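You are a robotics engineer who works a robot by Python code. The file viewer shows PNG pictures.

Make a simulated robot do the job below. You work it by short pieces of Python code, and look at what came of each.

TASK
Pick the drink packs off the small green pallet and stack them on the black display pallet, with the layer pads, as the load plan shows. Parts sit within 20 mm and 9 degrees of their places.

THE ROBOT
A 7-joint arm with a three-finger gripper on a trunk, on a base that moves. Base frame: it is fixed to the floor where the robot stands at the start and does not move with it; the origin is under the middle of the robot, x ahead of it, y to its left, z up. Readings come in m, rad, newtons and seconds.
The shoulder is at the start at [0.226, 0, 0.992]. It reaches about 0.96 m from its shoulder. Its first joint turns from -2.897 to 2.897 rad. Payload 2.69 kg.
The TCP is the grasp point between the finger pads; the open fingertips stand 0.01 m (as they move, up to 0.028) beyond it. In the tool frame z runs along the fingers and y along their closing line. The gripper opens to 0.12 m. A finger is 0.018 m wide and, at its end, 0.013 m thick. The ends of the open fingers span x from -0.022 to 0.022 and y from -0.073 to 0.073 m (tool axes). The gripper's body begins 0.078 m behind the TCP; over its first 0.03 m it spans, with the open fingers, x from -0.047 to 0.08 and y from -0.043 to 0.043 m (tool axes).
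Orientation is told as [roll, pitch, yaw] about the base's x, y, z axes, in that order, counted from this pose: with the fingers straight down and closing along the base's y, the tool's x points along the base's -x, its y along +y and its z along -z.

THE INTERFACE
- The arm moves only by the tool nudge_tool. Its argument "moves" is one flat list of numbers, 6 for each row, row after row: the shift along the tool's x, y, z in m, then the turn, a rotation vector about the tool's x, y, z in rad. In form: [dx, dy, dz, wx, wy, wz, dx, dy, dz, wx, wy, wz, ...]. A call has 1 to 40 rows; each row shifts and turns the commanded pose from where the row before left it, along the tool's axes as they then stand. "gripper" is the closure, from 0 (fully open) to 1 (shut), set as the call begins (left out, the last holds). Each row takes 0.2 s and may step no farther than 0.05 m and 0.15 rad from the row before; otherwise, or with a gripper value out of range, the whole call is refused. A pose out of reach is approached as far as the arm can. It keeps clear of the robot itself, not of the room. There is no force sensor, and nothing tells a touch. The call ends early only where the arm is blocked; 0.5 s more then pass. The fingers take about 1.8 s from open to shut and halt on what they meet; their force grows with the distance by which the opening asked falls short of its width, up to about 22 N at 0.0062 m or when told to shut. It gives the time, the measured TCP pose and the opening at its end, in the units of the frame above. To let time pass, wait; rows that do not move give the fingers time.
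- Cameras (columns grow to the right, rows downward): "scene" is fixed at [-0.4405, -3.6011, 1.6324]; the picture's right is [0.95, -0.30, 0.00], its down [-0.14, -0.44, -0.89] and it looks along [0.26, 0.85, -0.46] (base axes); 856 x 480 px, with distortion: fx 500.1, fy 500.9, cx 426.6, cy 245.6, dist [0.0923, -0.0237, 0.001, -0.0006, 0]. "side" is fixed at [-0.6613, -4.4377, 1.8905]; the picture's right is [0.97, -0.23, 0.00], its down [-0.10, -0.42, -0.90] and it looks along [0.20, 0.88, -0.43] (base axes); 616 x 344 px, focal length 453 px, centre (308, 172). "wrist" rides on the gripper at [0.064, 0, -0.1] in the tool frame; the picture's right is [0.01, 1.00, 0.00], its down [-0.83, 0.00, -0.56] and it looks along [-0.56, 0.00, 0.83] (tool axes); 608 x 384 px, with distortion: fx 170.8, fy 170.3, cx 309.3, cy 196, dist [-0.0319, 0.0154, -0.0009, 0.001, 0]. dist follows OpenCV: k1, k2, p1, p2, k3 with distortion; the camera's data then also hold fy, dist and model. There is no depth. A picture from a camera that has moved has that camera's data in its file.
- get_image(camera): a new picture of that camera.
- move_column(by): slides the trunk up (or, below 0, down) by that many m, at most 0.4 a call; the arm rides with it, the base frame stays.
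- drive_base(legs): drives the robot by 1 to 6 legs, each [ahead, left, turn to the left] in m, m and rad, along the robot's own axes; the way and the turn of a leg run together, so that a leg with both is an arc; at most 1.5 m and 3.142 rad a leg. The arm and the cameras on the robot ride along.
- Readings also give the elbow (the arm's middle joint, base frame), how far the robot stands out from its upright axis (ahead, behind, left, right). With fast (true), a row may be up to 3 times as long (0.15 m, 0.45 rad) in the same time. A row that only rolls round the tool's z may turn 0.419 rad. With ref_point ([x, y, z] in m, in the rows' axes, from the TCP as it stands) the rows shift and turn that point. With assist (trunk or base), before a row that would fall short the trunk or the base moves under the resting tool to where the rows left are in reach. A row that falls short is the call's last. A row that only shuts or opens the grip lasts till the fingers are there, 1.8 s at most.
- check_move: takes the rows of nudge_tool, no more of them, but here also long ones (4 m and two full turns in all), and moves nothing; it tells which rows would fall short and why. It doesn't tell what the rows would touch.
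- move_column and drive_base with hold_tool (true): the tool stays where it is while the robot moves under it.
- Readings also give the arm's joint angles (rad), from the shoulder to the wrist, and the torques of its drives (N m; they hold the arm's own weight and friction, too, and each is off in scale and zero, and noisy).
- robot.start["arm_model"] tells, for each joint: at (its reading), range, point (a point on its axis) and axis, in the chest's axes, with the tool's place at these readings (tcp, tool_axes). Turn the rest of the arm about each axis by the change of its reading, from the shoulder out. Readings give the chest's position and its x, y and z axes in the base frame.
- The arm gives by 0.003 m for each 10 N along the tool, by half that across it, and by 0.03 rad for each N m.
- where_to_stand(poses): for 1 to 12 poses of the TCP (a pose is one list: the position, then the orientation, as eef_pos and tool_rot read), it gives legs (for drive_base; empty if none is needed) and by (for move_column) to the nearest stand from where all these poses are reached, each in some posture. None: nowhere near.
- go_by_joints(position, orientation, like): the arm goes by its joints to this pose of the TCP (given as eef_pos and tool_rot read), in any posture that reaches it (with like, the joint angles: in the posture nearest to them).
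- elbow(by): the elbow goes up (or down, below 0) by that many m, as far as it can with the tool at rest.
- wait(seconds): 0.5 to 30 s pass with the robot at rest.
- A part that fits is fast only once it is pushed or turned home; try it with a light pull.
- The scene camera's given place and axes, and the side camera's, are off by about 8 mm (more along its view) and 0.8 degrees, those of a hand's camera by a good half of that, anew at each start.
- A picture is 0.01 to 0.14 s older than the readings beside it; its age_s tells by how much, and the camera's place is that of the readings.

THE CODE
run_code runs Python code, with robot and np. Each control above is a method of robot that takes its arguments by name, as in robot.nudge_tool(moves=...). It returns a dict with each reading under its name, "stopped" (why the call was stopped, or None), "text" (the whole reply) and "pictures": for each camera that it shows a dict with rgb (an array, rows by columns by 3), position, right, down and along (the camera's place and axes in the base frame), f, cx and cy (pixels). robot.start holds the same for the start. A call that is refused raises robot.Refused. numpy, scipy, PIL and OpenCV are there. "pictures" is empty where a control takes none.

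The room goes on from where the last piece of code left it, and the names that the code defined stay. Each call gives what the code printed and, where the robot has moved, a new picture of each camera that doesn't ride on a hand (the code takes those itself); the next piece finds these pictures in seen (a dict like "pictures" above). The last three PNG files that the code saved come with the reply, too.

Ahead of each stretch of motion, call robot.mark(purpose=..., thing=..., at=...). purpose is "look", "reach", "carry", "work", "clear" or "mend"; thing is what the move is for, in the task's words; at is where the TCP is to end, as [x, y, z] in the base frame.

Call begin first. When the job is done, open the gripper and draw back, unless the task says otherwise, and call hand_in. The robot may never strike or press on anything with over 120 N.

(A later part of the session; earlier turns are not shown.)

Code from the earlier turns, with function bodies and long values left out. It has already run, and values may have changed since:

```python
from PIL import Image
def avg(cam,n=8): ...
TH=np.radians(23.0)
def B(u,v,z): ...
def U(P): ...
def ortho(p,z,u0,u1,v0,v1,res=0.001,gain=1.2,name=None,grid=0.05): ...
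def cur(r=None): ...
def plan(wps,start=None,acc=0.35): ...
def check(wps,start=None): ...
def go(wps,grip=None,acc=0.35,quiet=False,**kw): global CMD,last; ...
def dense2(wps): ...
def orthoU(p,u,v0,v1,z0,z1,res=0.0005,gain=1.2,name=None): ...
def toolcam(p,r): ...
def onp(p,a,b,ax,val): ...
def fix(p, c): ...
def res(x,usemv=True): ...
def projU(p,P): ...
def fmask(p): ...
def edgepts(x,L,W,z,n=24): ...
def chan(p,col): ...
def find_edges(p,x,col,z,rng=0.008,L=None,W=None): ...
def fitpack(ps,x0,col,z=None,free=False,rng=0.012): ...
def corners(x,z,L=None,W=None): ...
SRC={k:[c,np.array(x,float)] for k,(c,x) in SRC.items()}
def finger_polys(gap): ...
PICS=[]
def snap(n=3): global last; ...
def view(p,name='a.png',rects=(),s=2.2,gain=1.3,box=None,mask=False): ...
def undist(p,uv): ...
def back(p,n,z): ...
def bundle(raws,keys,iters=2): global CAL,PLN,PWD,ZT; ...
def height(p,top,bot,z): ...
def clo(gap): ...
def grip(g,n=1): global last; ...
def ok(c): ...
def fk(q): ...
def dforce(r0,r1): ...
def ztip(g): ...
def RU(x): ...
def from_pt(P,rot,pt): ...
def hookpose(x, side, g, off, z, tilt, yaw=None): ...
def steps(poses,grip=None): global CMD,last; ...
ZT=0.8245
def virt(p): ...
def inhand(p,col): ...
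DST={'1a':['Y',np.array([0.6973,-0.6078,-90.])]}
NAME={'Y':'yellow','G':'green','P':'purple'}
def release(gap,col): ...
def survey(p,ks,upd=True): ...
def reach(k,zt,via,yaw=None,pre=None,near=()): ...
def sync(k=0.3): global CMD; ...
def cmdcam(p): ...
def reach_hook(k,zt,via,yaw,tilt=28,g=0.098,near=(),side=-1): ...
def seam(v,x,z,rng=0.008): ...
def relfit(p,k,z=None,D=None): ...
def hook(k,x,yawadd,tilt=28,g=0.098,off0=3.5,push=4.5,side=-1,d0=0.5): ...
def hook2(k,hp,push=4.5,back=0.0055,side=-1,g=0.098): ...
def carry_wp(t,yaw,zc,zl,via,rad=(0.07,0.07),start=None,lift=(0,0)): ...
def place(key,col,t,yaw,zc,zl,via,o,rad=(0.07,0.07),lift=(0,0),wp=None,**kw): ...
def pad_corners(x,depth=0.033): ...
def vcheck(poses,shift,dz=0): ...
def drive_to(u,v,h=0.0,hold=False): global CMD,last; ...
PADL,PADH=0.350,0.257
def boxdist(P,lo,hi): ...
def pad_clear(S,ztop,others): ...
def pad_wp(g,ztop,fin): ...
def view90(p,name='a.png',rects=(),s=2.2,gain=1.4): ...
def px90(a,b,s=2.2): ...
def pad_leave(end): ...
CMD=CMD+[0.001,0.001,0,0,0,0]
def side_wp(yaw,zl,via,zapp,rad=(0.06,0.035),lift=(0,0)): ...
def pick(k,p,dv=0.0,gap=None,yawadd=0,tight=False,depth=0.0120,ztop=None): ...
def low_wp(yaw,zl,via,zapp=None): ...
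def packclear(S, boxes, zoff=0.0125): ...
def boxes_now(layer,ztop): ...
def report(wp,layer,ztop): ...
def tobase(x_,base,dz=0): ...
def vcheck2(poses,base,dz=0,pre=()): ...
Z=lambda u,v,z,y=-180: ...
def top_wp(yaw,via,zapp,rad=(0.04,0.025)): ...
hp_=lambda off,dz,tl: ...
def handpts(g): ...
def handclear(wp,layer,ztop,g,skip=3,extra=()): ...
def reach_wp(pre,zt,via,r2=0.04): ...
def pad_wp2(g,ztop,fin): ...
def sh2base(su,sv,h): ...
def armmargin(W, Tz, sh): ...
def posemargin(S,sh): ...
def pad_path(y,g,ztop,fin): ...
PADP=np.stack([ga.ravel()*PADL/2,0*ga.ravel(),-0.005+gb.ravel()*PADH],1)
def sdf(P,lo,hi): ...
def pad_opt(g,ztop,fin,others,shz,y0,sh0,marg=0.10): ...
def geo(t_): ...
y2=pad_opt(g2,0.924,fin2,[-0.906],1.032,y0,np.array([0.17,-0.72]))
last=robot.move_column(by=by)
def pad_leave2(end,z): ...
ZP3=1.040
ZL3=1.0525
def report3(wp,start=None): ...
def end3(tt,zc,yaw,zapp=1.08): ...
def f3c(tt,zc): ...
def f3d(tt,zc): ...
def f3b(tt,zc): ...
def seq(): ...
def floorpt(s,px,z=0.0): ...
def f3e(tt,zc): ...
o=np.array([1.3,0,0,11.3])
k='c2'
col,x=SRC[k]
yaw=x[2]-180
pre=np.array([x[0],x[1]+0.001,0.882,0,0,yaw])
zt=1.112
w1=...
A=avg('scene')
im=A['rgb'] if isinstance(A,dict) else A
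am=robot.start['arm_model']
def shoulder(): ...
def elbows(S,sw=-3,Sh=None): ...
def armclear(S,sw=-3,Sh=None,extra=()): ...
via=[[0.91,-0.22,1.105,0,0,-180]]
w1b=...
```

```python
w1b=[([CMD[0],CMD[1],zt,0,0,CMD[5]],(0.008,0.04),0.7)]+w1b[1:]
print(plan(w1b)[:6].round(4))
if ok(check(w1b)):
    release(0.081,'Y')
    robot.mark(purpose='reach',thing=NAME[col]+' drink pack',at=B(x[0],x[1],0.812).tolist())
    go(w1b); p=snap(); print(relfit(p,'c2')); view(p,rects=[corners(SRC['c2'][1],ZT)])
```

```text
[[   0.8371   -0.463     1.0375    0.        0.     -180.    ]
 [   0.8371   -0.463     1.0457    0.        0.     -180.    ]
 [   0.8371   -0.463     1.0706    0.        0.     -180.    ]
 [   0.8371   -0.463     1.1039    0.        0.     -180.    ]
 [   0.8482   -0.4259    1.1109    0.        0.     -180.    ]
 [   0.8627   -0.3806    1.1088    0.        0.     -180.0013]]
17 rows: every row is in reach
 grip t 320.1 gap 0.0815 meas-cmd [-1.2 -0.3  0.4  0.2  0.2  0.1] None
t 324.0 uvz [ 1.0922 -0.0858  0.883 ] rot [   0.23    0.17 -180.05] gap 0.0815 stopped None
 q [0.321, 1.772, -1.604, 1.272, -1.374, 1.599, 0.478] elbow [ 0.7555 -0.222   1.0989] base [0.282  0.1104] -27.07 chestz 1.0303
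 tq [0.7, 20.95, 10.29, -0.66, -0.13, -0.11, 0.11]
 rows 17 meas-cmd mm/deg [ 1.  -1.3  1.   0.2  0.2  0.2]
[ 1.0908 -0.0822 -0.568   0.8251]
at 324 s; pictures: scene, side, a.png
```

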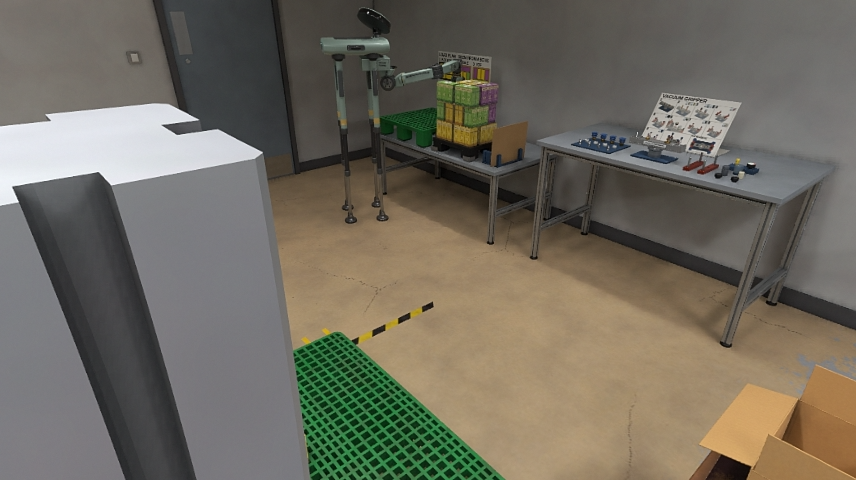

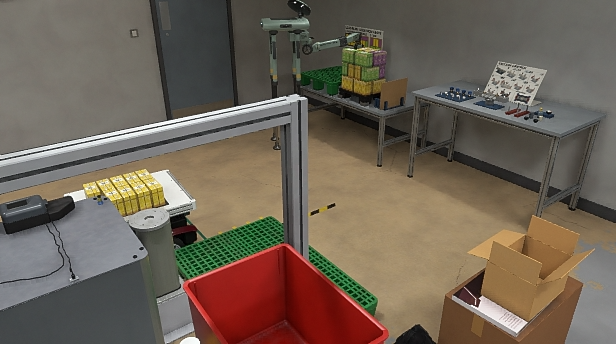

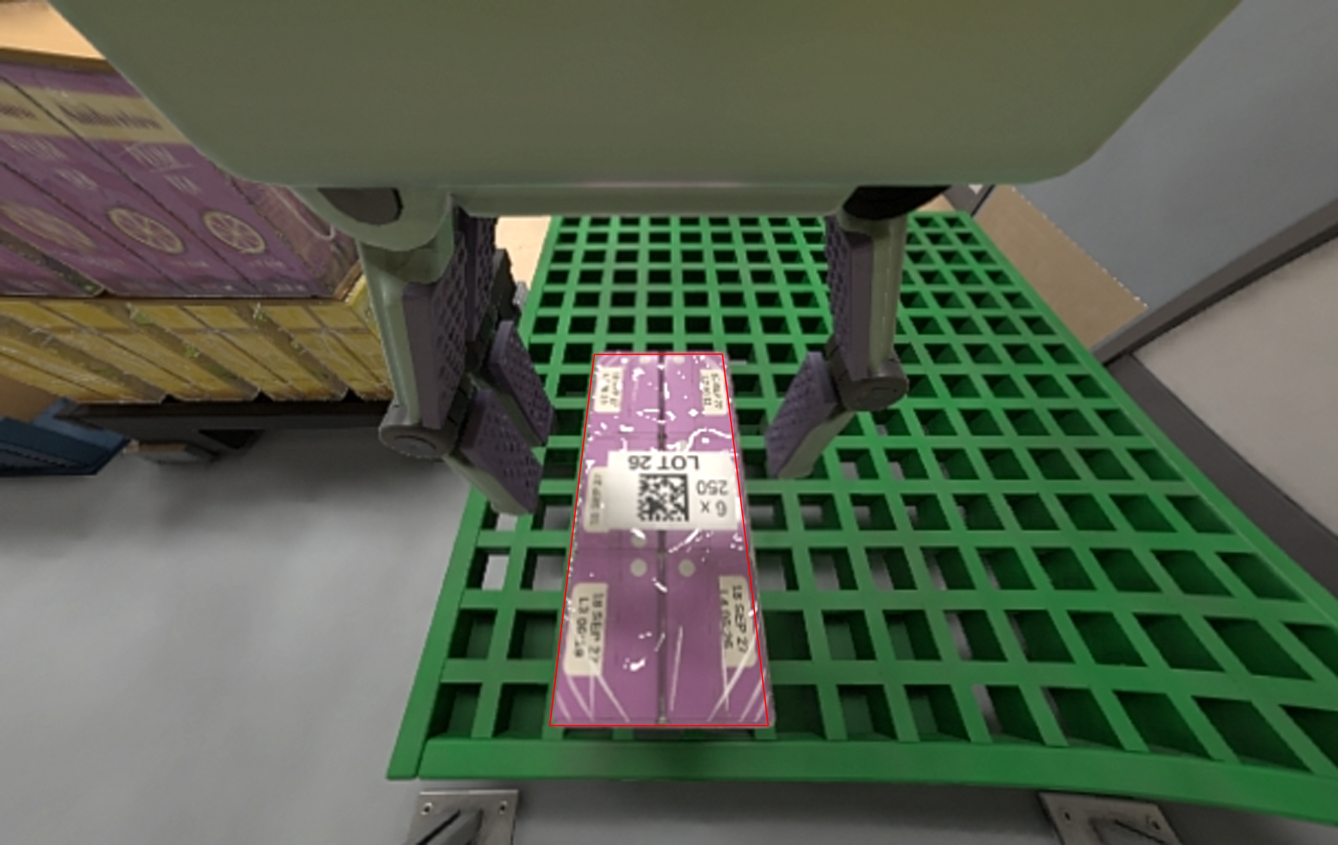

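```python
o=pick('c2',p,gap=0.092,yawadd=-180)
def f3f(tt,zc):
    return [([CMD[0]-0.003,CMD[1],0.97,0,0,CMD[5]],(0.12,0.1),0.9),([0.94,-0.165,1.08,0,0,-180],0.12,1),([0.862,-0.285,1.082,0,0,-180],0.06,1)]+end3(tt,zc,-180,1.078)
if o is not None:
    wp=f3f([0.8362,-0.3678],ZP3); c=check(wp); r_=report3(wp); print(armclear(plan(wp))); print(plan(wp,acc=0.25).round(3))
```

```text
rel [ 1.0908 -0.0822 -0.568   0.8251]
 rows 5 meas-cmd mm/deg [-0.1 -1.   1.1  0.2  0.1  0.1]
 grip t 326.1 gap 0.0748 meas-cmd [ 0.3 -1.5  0.6  0.3  0.1  0. ] None
 inhand along,across,turn,top [-3.5 -0.2  0.3 14. ] [0.1629 0.0715] [17 23 12  0]
18 rows: every row is in reach
{'3b': 14, '3e': 19, 'stack': 33}
{'3a': 170, '3c': 260, '3d': 186, '3b': 42, '3e': 125}
[[   1.091   -0.082    0.813    0.       0.    -180.568]
 [   1.091   -0.082    0.819    0.       0.    -180.568]
 [   1.09    -0.082    0.837    0.       0.    -180.568]
 [   1.089   -0.082    0.867    0.       0.    -180.567]
 [   1.084   -0.085    0.907    0.       0.    -180.55 ]
 [   1.072   -0.092    0.949    0.       0.    -180.504]
 [   1.051   -0.103    0.988    0.       0.    -180.424]
 [   1.02    -0.12     1.02     0.       0.    -180.309]
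 [   0.986   -0.141    1.045    0.       0.    -180.182]
 [   0.951   -0.167    1.065    0.       0.    -180.078]
 [   0.919   -0.2      1.078    0.       0.    -180.013]
 [   0.892   -0.239    1.081    0.       0.    -180.   ]
 [   0.869   -0.278    1.081    0.       0.    -180.   ]
 [   0.853   -0.316    1.08     0.       0.    -180.   ]
 [   0.842   -0.35     1.078    0.       0.    -180.   ]
 [   0.836   -0.368    1.063    0.       0.    -180.   ]
 [   0.836   -0.368    1.049    0.       0.    -180.   ]
 [   0.836   -0.368    1.042    0.       0.    -180.   ]
 [   0.836   -0.368    1.036    0.       0.    -180.   ]]
at 326 s; pictures: scene, side, a.png
```

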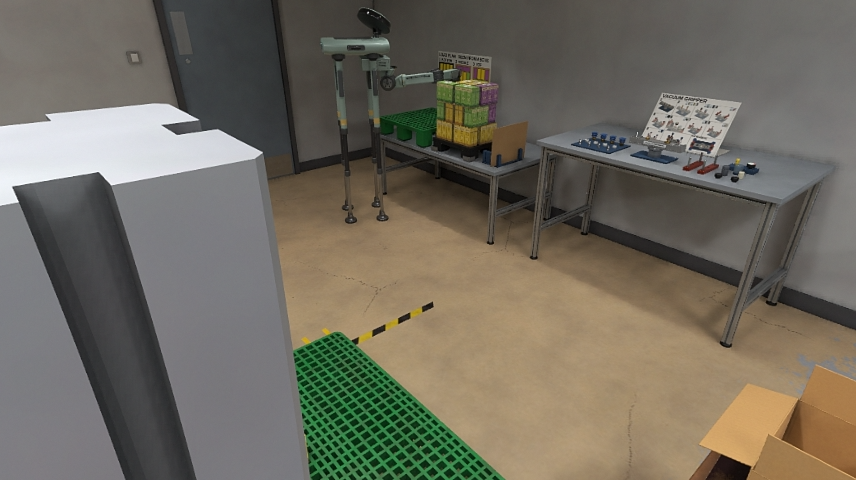

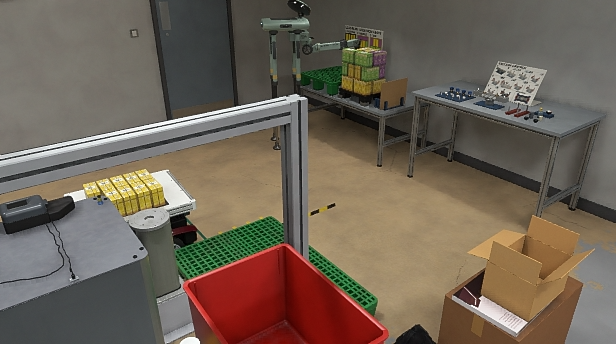

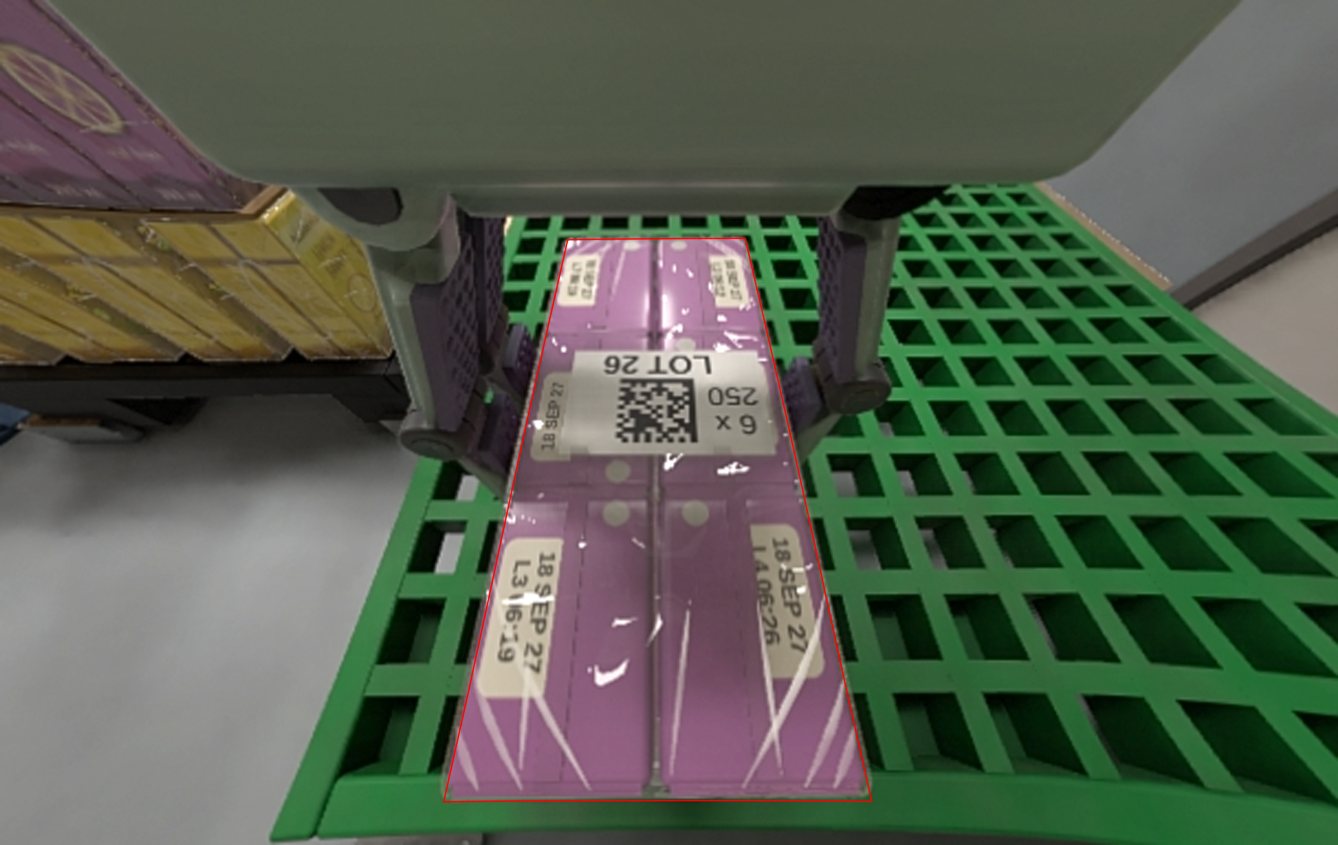

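```python
o=np.array([-0.5,0,0,12.3])
p=place('3f','P',(0.8362,-0.3676),-180,ZP3,None,None,o,wp=f3f)
print(y2)
```

```text
18 rows: every row is in reach
t 330.1 uvz [ 0.8368 -0.3683  1.041 ] rot [   0.23   -0.11 -179.93] gap 0.0748 stopped None
 q [1.157, 1.895, -1.264, 1.522, -1.248, 1.878, -0.009] elbow [ 0.499  -0.3345  1.1576] base [0.282  0.1104] -27.07 chestz 1.032
 tq [0.96, 18.9, 11.18, -1.51, -0.38, -0.3, 0.14]
 rows 18 meas-cmd mm/deg [ 1.1 -0.7  4.3  0.2 -0.1  0.1]
 inhand along,across,turn,top [-0.3  0.5  0.6 12.5] [0.162  0.0715] [17 23 12  3]
3f ['P', array([   0.8372,   -0.3683, -179.3322])] wanted [ 0.8362 -0.3676] top 1.0535
[ 0.7944 -0.7632  1.0167  0.1432  0.1377 -1.6565  0.7643 -0.6805  1.0806  0.3957  0.2405 -1.4625  0.7222 -0.6115  1.0559  0.7264  0.1872 -1.1151
  0.1432 -0.8077]
at 330 s; pictures: scene, side, a.png
```

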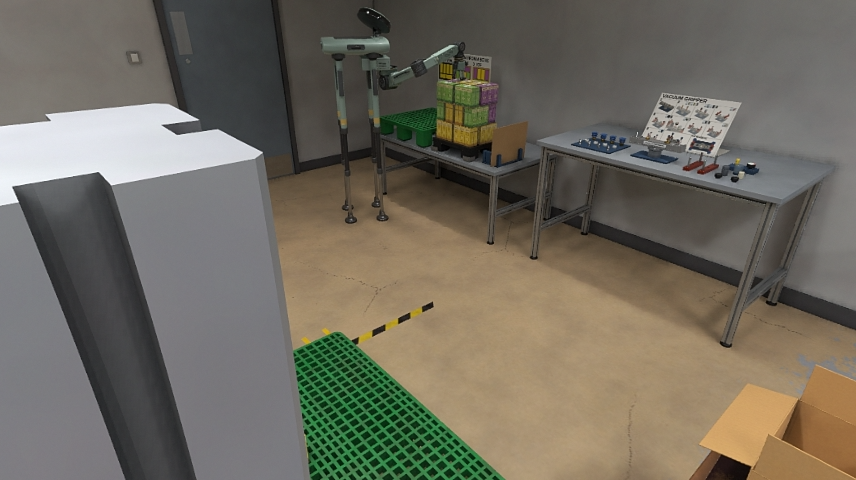

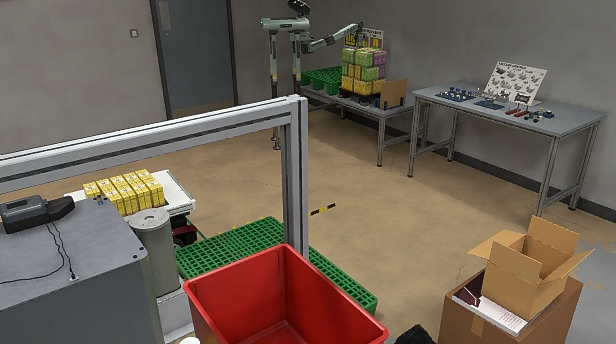

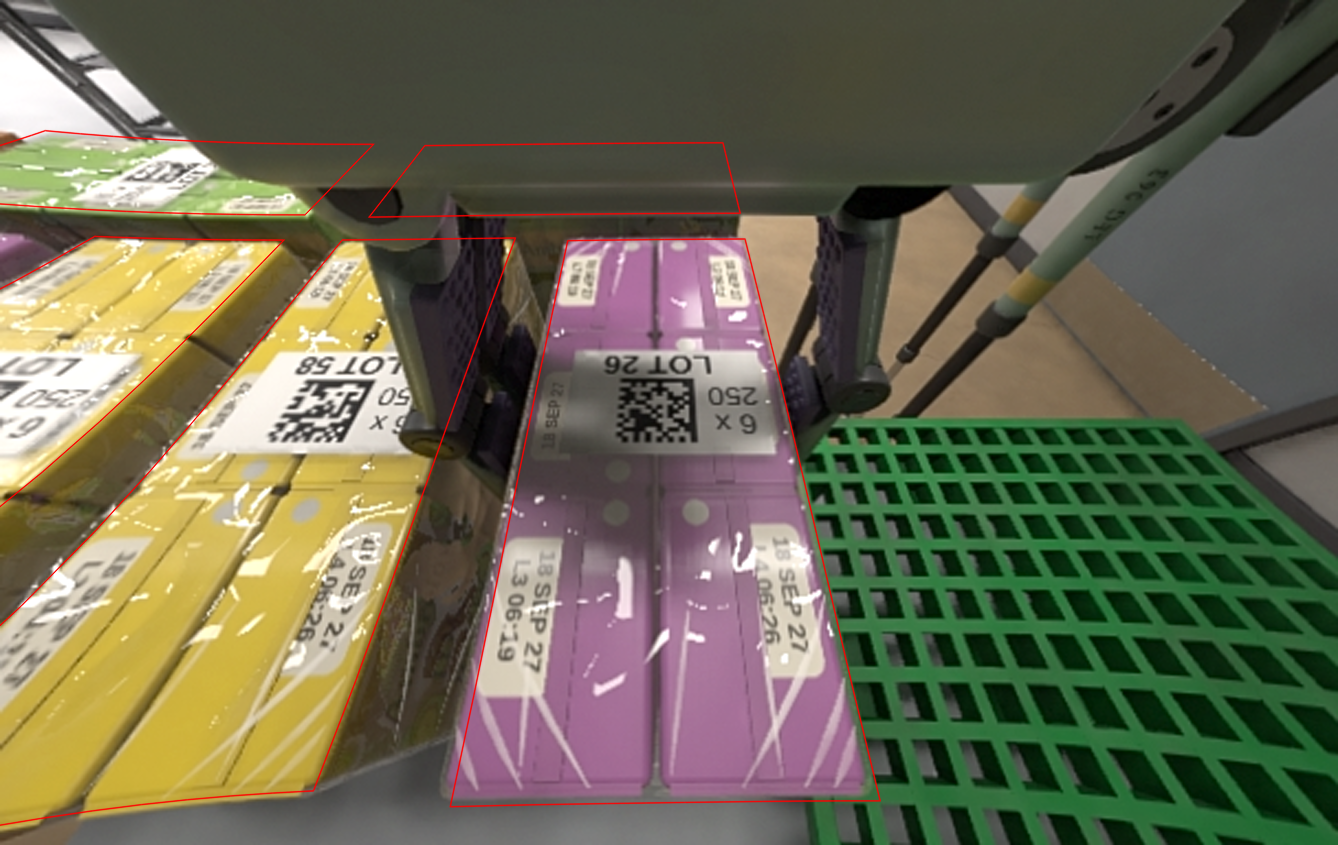

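```python
print(PADP.shape,PADL,PADH)
g3=np.array([0.830,-0.907,0.8175,0,0,-180.]); fin3=np.array([0.6675,-0.5103,1.0585,90,0,-90.]); ZT3=1.057
sols=[]
for y0,sh0 in [(y2[:18]+np.tile([0,-0.02,0.10,0,0,0],3),y2[18:20]),(np.r_[0.78,-0.88,1.05,geo(0.25),0.72,-0.80,1.17,geo(0.6),0.68,-0.62,1.16,geo(0.9)],np.array([0.15,-0.75])),(np.r_[0.78,-0.88,1.05,geo(0.25),0.72,-0.80,1.17,geo(0.6),0.68,-0.62,1.16,geo(0.9)],np.array([0.17,-0.6]))]:
    sols.append(pad_opt(g3,ZT3,fin3,[],1.031,y0,np.array(sh0)))
```

```text
(63, 3) 0.35 0.257
shoulder [ 0.1494 -0.8087] margin 0.1 clear [0.04  0.045] len 17.4
[[   0.793   -0.805    1.016   23.861   15.956 -168.675]
 [   0.765   -0.722    1.127   50.872   25.023 -144.157]
 [   0.723   -0.613    1.15    81.713   19.861 -116.053]]
shoulder [ 0.1598 -0.7533] margin 0.1 clear [0.04  0.045] len 17.8
[[   0.779   -0.858    1.037   21.097   14.783 -159.007]
 [   0.733   -0.783    1.142   56.173   19.397 -126.117]
 [   0.693   -0.643    1.154   81.623    8.502  -99.872]]
shoulder [ 0.1825 -0.7061] margin 0.09 clear [0.04  0.045] len 17.8
[[   0.792   -0.863    1.04    20.593   13.846 -159.044]
 [   0.741   -0.781    1.141   56.013   19.328 -125.998]
 [   0.697   -0.642    1.152   81.635    8.536  -99.777]]
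at 330 s; pictures: none, as the robot has not moved
```

```python
y3=sols[1]
def drivepath(target,hand,n=25):
    b=last['robot x, y, heading']; p0=U([b[0],b[1],0])[:2]; h0=b[2]-TH; th=np.radians(target[2])-h0
    R2=lambda a:np.array([[np.cos(a),-np.sin(a)],[np.sin(a),np.cos(a)]])
    Vf=lambda t:np.eye(2) if abs(t)<1e-6 else np.array([[np.sin(t),-(1-np.cos(t))],[1-np.cos(t),np.sin(t)]])/t
    a=np.linalg.solve(Vf(th),R2(-h0)@(np.array(target[:2])-p0)); out=[]
    for s_ in np.linspace(0,1,n):
        pb=p0+R2(h0)@(Vf(th*s_)@(a*s_)); x_=np.array(hand,float); x_[:2]=pb+R2(th*s_)@(x_[:2]-p0); x_[5]+=np.degrees(th*s_)
        out.append((np.r_[pb,np.degrees(h0+th*s_)],x_,np.r_[pb+0.226*np.array([np.cos(h0+th*s_),np.sin(h0+th*s_)]),1.031]))
    return a,out
hand0=[0.83,-0.368,1.135,0,0,-180]
c=check([([CMD[0],CMD[1],1.135,0,0,-180],0,1)])
c=check([([CMD[0],CMD[1],1.15,0,0,-180],0,1)])
for h in (-27,-10,0,10):
    b=np.round(sh2base(*y3[18:20],h),3)
    a,dp=drivepath(b,hand0); print(h,b,a,'hand end',dp[-1][1].round(3))
    print('  arm',min(min(armclear([x_],-3,sh).values()) for bb,x_,sh in dp))
    K=[[0.83,-0.907,0.93,0,0,-180],g3]+[w[0] for w in pad_path(y3,g3,ZT3,fin3)]+[fin3,fin3+[-0.05,0,0,0,0,0],fin3+[-0.12,0,0.03,0,0,0]]
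    vcheck2(K,b,0,[[CMD[0],CMD[1],1.11,0,0,-180]])
```

```text
5 rows: every row is in reach
6 rows: every row is in reach
-27 [ -0.042  -0.651 -27.   ] [ 0.0574 -0.8255] hand end [   0.507   -1.129    1.135    0.       0.    -179.932]
  arm 137
[ -0.042  -0.651 -27.   ] 0 12 would fall short: row 12 (row 12: joint 2, 6 at its end (1 is at the shoulder); short by 0.01 m and 0.0 rad; another posture of the arm reaches the last pose; with assist the robot looks for a place from which the rows are in reach)
-10 [ -0.063  -0.714 -10.   ] [-0.0654 -0.8946] hand end [   0.601   -1.01     1.135    0.       0.    -162.932]
  arm 137
[ -0.063  -0.714 -10.   ] 0 12 would fall short: row 12 (row 12: joint 2, 6 at its end (1 is at the shoulder); short by 0.011 m and 0.0 rad; another posture of the arm reaches the last pose; with assist the robot looks for a place from which the rows are in reach)
0 [-0.066 -0.753  0.   ] [-0.1376 -0.9295] hand end [   0.64    -0.93     1.135    0.       0.    -152.932]
  arm 137
[-0.066 -0.753  0.   ] 0 12 would fall short: row 12 (row 12: joint 2, 6 at its end (1 is at the shoulder); short by 0.011 m and 0.0 rad; another posture of the arm reaches the last pose; with assist the robot looks for a place from which the rows are in reach)
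10 [-0.063 -0.793 10.   ] [-0.2108 -0.9612] hand end [   0.663   -0.844    1.135    0.       0.    -142.932]
  arm 137
[-0.063 -0.793 10.   ] 0 12 would fall short: row 12 (row 12: joint 2, 6 at its end (1 is at the shoulder); short by 0.011 m and 0.0 rad; another posture of the arm reaches the last pose; with assist the robot looks for a place from which the rows are in reach)
at 330 s; pictures: scene, side
```

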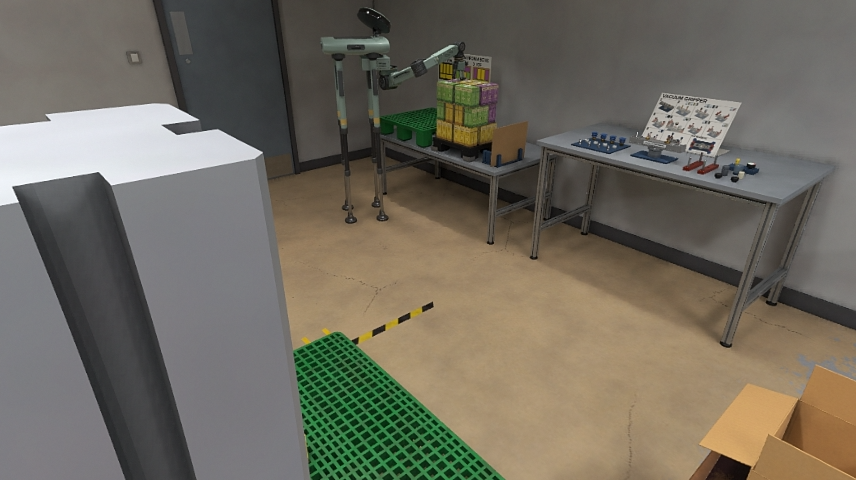

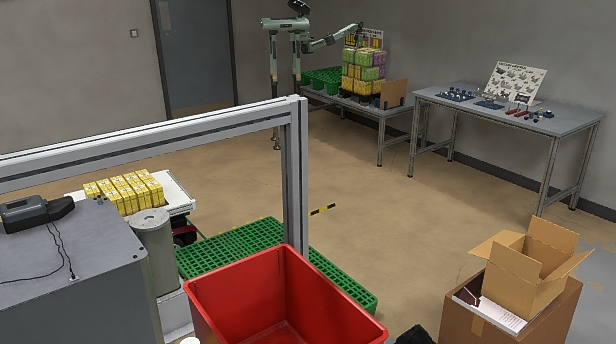

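```python
S=plan(pad_path(y3,g3,ZT3,fin3),g3,acc=0.25); print(S.round(3)); print(pad_clear(S,ZT3,[]).T.round(3))
b0=np.array(sh2base(*y3[18:20],0))
for d in [(0,0),(0.015,0),(-0.015,0),(0,0.015),(0,-0.015)]:
    vcheck2([[0.83,-0.907,0.93,0,0,-180]]+list(S)+[fin3,fin3+[-0.05,0,0,0,0,0]],np.round(b0+[d[0],d[1],0],3),0,[[CMD[0],CMD[1],1.14,0,0,-180]])
L=handpts(0.004); print(min(boxdist(s_[:3]+L@RU(s_).T,[0.655,-0.70,0.6],[0.925,-0.328,1.057]).min() for s_ in S))
print(armclear(S,-10,np.r_[y3[18:20],1.031]),armclear(S,30,np.r_[y3[18:20],1.031]))
```

```text
[[   0.83    -0.907    0.818    0.       0.    -180.   ]
 [   0.83    -0.907    0.823    0.       0.    -180.   ]
 [   0.83    -0.907    0.841    0.       0.    -180.   ]
 [   0.83    -0.907    0.87     0.       0.    -180.   ]
 [   0.83    -0.907    0.904    0.137    0.096 -179.864]
 [   0.821   -0.898    0.938    3.717    2.605 -176.301]
 [   0.809   -0.887    0.965    8.446    5.918 -171.595]
 [   0.798   -0.876    0.993   13.374    9.323 -166.696]
 [   0.786   -0.864    1.019   18.718   12.152 -161.471]
 [   0.776   -0.851    1.042   24.461   14.273 -155.948]
 [   0.767   -0.838    1.064   30.485   15.802 -150.226]
 [   0.758   -0.825    1.083   36.7     16.835 -144.376]
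 [   0.75    -0.811    1.102   43.014   17.633 -138.45 ]
 [   0.741   -0.795    1.119   49.369   17.996 -132.412]
 [   0.733   -0.774    1.133   55.672   17.691 -126.312]
 [   0.724   -0.75     1.142   61.786   16.572 -120.258]
 [   0.715   -0.721    1.147   67.535   14.532 -114.4  ]
 [   0.707   -0.691    1.15    73.03    12.18  -108.734]
 [   0.698   -0.658    1.151   78.322    9.698 -103.222]
 [   0.689   -0.617    1.146   82.965    6.878  -98.225]
 [   0.68    -0.577    1.136   85.817    4.245  -94.929]
 [   0.673   -0.538    1.125   88.228    1.798  -92.088]
 [   0.668   -0.515    1.11    89.733    0.271  -90.314]
 [   0.668   -0.51     1.093   89.999    0.001  -90.001]
 [   0.668   -0.51     1.087   90.       0.     -90.   ]]
[[0.207 0.207 0.207 0.207 0.206 0.191 0.168 0.141 0.11  0.087 0.071 0.059 0.049 0.045 0.042 0.04  0.037 0.04  0.046 0.053 0.053 0.055 0.051 0.036
  0.03 ]]
[-0.066 -0.753  0.   ] 0 29 every row is in reach
[-0.051 -0.753  0.   ] 0 29 every row is in reach
[-0.081 -0.753  0.   ] 0 29 every row is in reach
[-0.066 -0.738  0.   ] 0 29 every row is in reach
[-0.066 -0.768  0.   ] 0 29 every row is in reach
0.009471210479432394
{'3a': 135, '3c': 162, '3d': 225, '3b': 177, '3e': 265, '3f': 288} {'3a': 164, '3c': 162, '3d': 225, '3b': 181, '3e': 271, '3f': 288}
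at 330 s; pictures: scene, side
```

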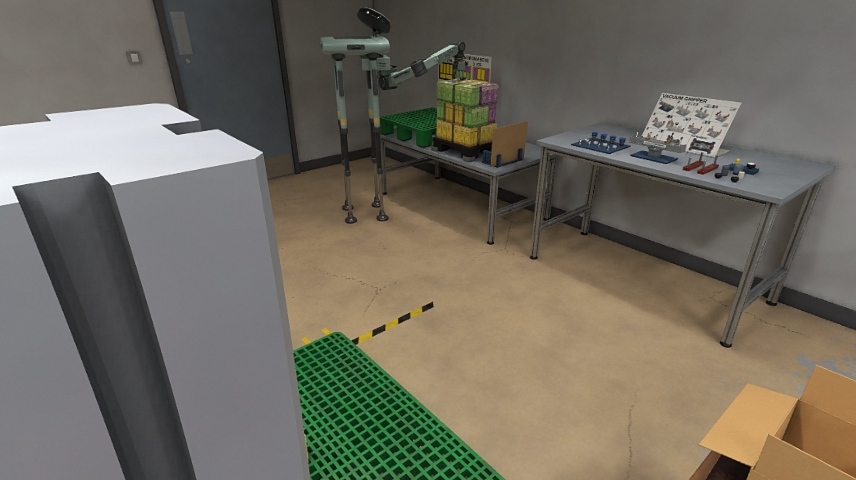

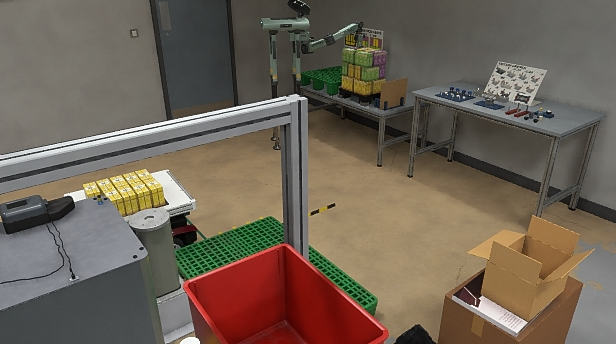

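```python
release(0.081,'P')
go([([CMD[0],CMD[1],1.14,0,0,-180],0,0.8)])
p=snap(); pL3=p
for j in ['3f','3e','3d','3b','3a']:
    try: print(j,relfit(p,j,ZL3+0.001,D=DST),DST[j])
    except Exception as e: print(j,e)
view(p,'b.png',rects=[corners(d[1],ZL3+0.001) for j,d in DST.items() if j[0]=='3'])
robot.mark(purpose='reach',thing='layer pad',at=B(*g3[:3]).tolist())
drive_to(b0[0],b0[1],0); print(CMD); print(last['stopped'])
p=snap(); view(p,rects=[corners(d[1],ZL3+0.001) for j,d in DST.items() if j[0]=='3']+[np.array([[0.655,-0.907,0.823],[1.005,-0.907,0.823]])])
```

```text
grip t 330.6 gap 0.0808 meas-cmd [ 1.1 -0.2 -0.3  0.4  0.   0.1] None
t 332.1 uvz [ 0.8354 -0.3686  1.1403] rot [   0.11   -0.11 -179.88] gap 0.0816 stopped None
 q [1.08, 2.04, -1.203, 1.288, -1.182, 2.021, -0.089] elbow [ 0.5202 -0.3065  1.2059] base [0.282  0.1104] -27.07 chestz 1.0317
 tq [0.66, 17.28, 8.54, -1.14, -0.13, -0.12, 0.1]
 rows 5 meas-cmd mm/deg [-0.3 -1.   0.3  0.1 -0.1  0.1]
3f [   0.8374   -0.367  -179.8301    1.0535] ['P', array([   0.8372,   -0.3683, -179.3322])]
3e [   0.8368   -0.4607 -180.2708    1.0535] ['Y', array([   0.8354,   -0.4631, -179.9461])]
3d [   0.8367   -0.5566 -180.5881    1.0535] ['Y', array([   0.8354,   -0.5592, -179.8423])]
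3b [  0.7014  -0.4119 -89.5799   1.0535] ['G', array([  0.7   ,  -0.4143, -89.6683])]
3a [  0.7008  -0.5987 -90.5189   1.0535] ['G', array([  0.6985,  -0.6064, -89.9526])]
t 339.7 uvz [ 0.6419 -0.9239  1.1408] rot [   0.17   -0.06 -153.12] gap 0.0816 stopped None
 q [1.08, 2.04, -1.203, 1.288, -1.183, 2.021, -0.089] elbow [ 0.3346 -1.0125  1.2069] base [-0.0631 -0.7468] -0.25 chestz 1.0332
 tq [0.61, 17.8, 8.52, -1.32, -0.09, -0.02, 0.06]
[   0.6419   -0.9239    1.1404    0.0859   -0.0286 -153.1187]
None
at 340 s; pictures: scene, side, b.png, a.png
```

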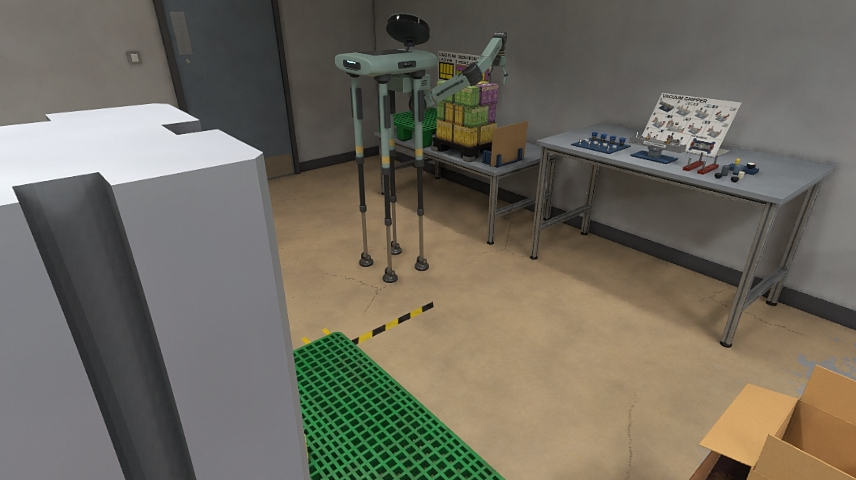

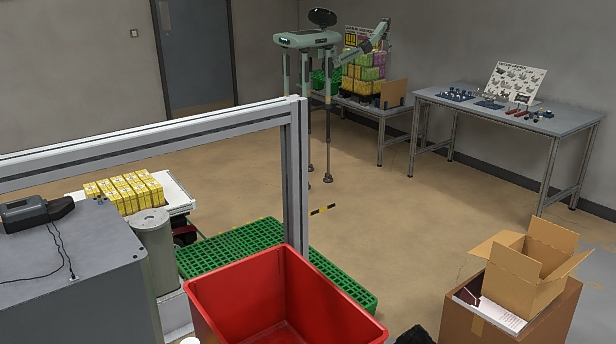

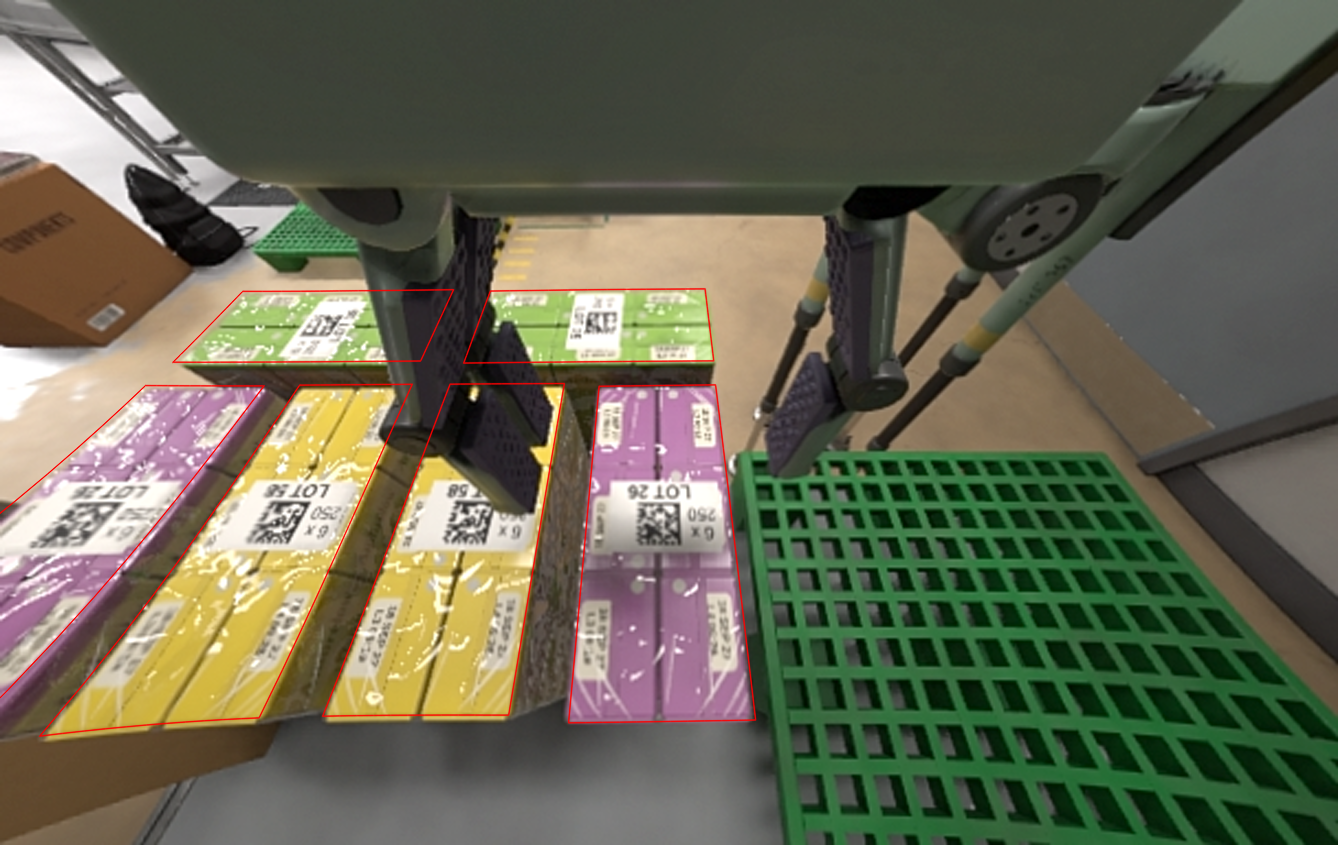

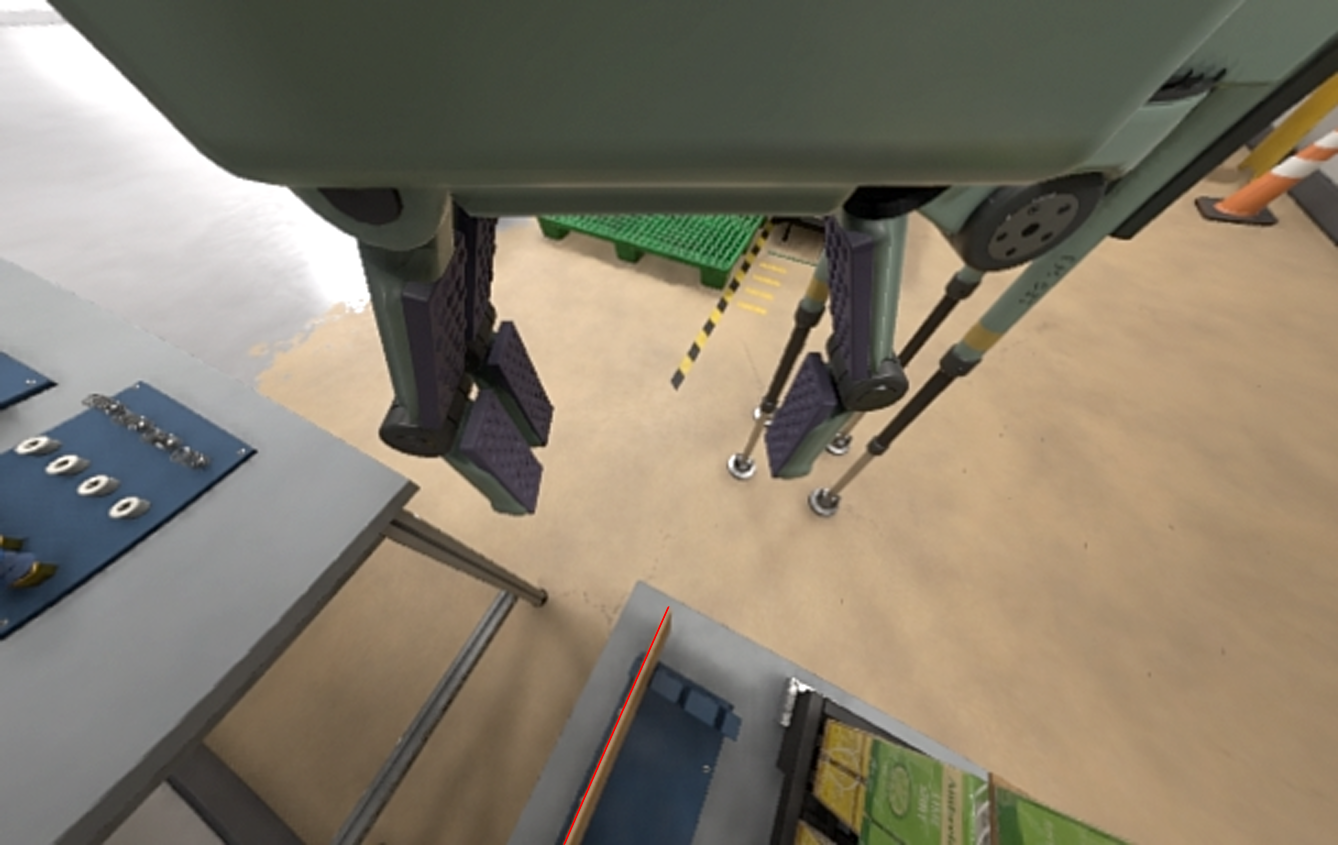

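```python
pre=np.array([0.830,-0.9065,0.89,0,0,-180.])
w1=[([0.81,-0.909,0.99,0,0,-177],(0.12,0.07),1),(pre,0,0.7)]
c=check(w1); print(armclear(plan(w1)))
if ok(c):
    go(w1,grip=clo(0.056)); p=snap()
    view(p,rects=[np.array([[0.655,-0.907,0.823],[1.005,-0.907,0.823]])])
    ortho(cmdcam(p),0.823,0.62,1.04,-0.95,-0.87,0.0004,1.4,'b.png',0.01)
```

```text
11 rows: every row is in reach
{'3a': 178, '3c': 174, '3d': 266, '3b': 366, '3e': 361, '3f': 453}
t 342.3 uvz [ 0.831  -0.9074  0.8883] rot [   0.11   -0.29 -179.82] gap 0.0568 stopped None
 q [0.59, 1.717, -1.588, 0.717, -1.463, 1.676, 0.126] elbow [ 0.4744 -0.9193  1.0847] base [-0.0631 -0.747 ] -0.25 chestz 1.0332
 tq [0.82, 25.78, 7.29, 0.08, -0.06, -0.11, 0.12]
 rows 11 meas-cmd mm/deg [ 1.  -0.9 -1.7  0.1 -0.3  0.2]
at 342 s; pictures: scene, side, a.png, b.png
```

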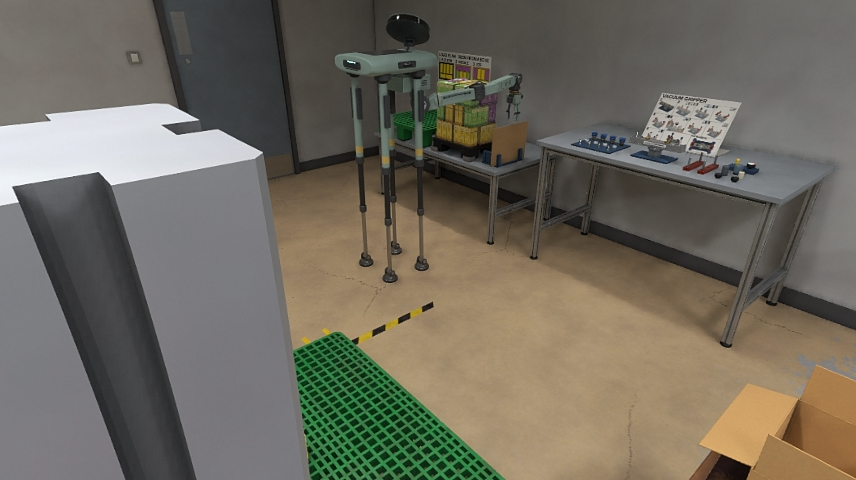

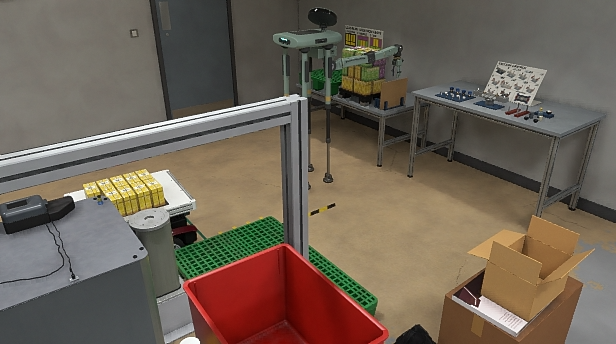

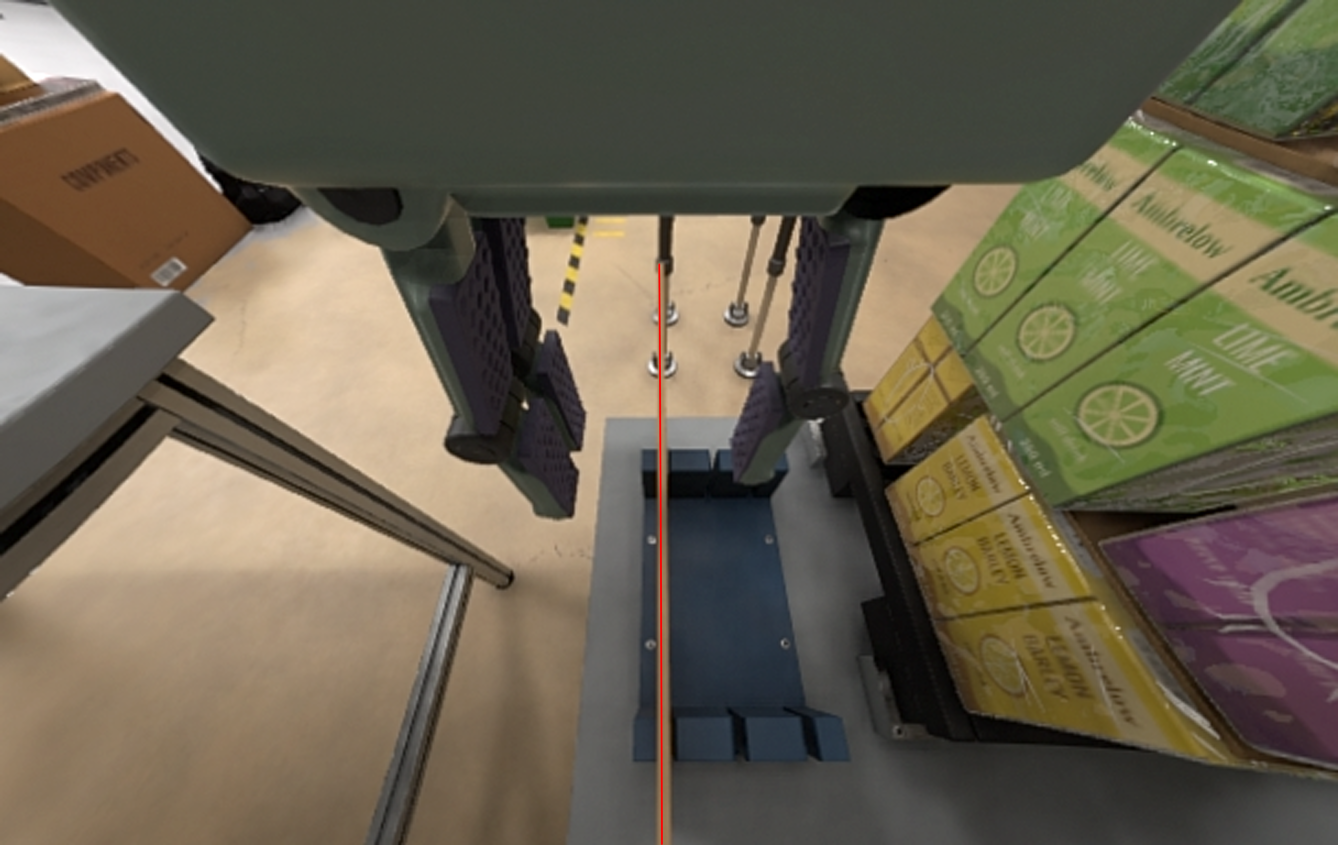

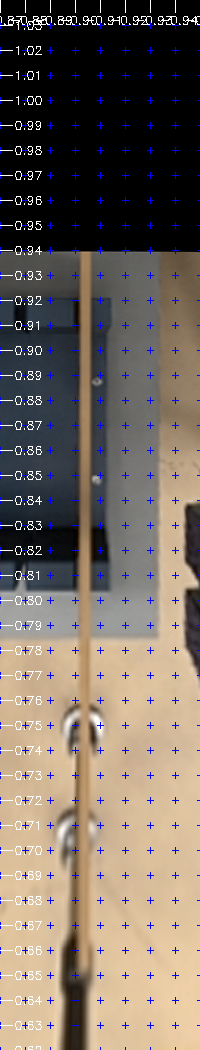

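```python
ortho(p,0.823,0.62,0.70,-0.945,-0.865,0.0001,1.2,'a.png',0.01)
ortho(PICS[-2],0.823,0.62,0.70,-0.945,-0.865,0.0001,1.2,'b.png',0.01)
```

```text
at 342 s; pictures: a.png, b.png
```

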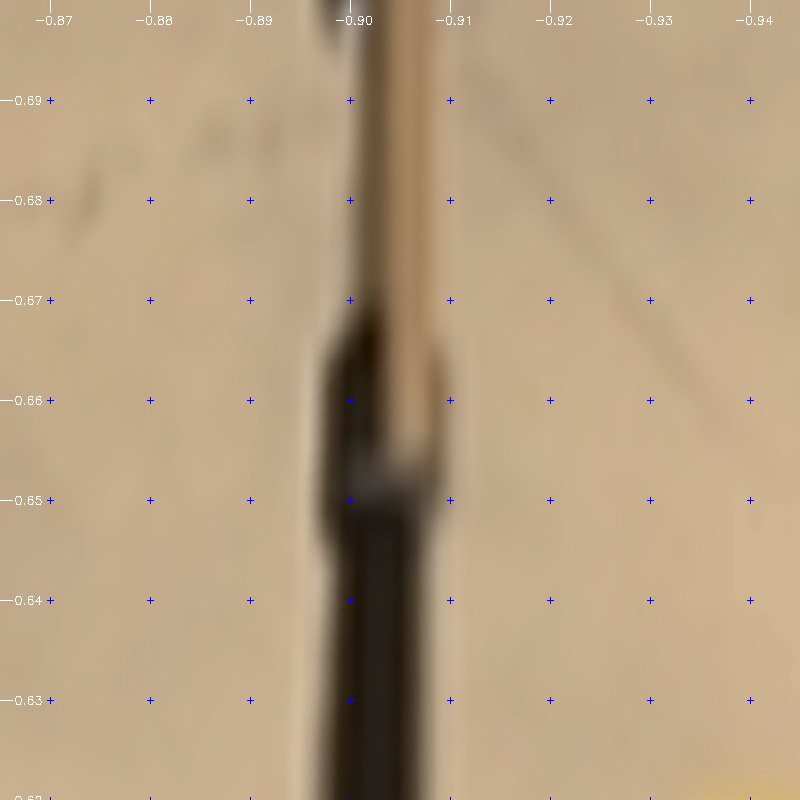

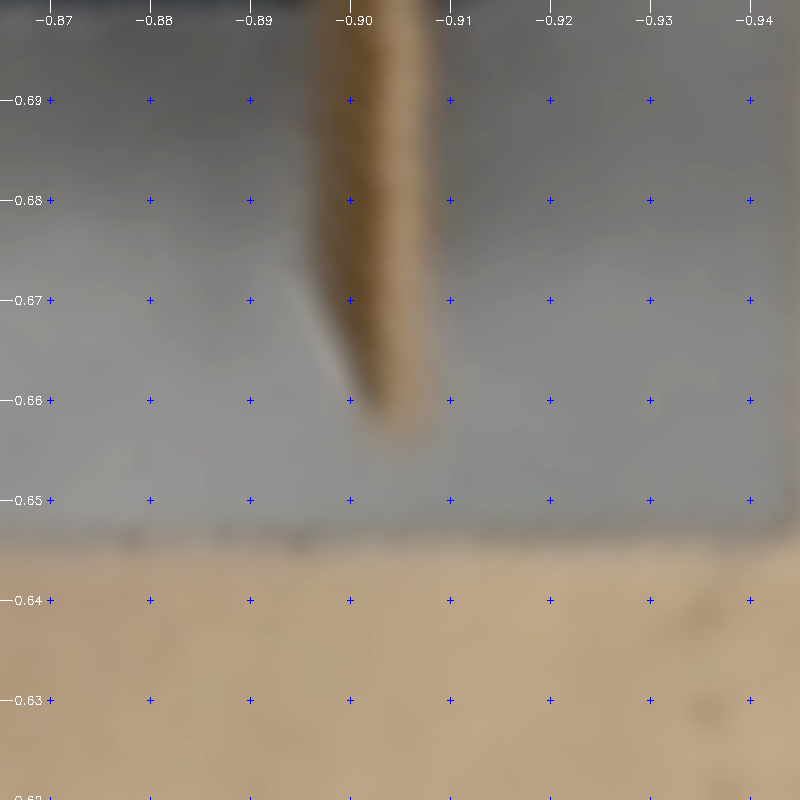

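```python
g3=np.array([0.8293,-0.9050,0.8183,0,0,-180.1])
robot.mark(purpose='reach',thing='layer pad',at=B(*g3[:3]).tolist())
r0=last
go([(g3,0,0.4)],grip=clo(0.024))
if not last['stopped'] and abs(cur()[2]-CMD[2])<0.004:
    grip(1.0)
q=snap(); view(q,rects=[np.array([[0.655,-0.9058,0.823],[1.005,-0.9058,0.823]])])
wp=pad_path(y3,CMD.copy(),ZT3,fin3); c=check(wp)
```

```text
t 343.7 uvz [ 0.8294 -0.9069  0.8172] rot [   0.4     0.   -179.93] gap 0.0249 stopped None
 q [0.627, 1.627, -1.625, 0.806, -1.501, 1.569, 0.173] elbow [ 0.4716 -0.9329  1.0493] base [-0.0631 -0.747 ] -0.25 chestz 1.0332
 tq [0.61, 25.1, 7.97, -0.09, -0.06, -0.03, 0.06]
 rows 5 meas-cmd mm/deg [ 0.1 -1.9 -1.1  0.4  0.   0.2]
 grip t 344.7 gap 0.0041 meas-cmd [-0.5 -1.9 -1.1 -0.1  0.1  0.2] None
23 rows: every row is in reach
at 345 s; pictures: scene, side, a.png
```

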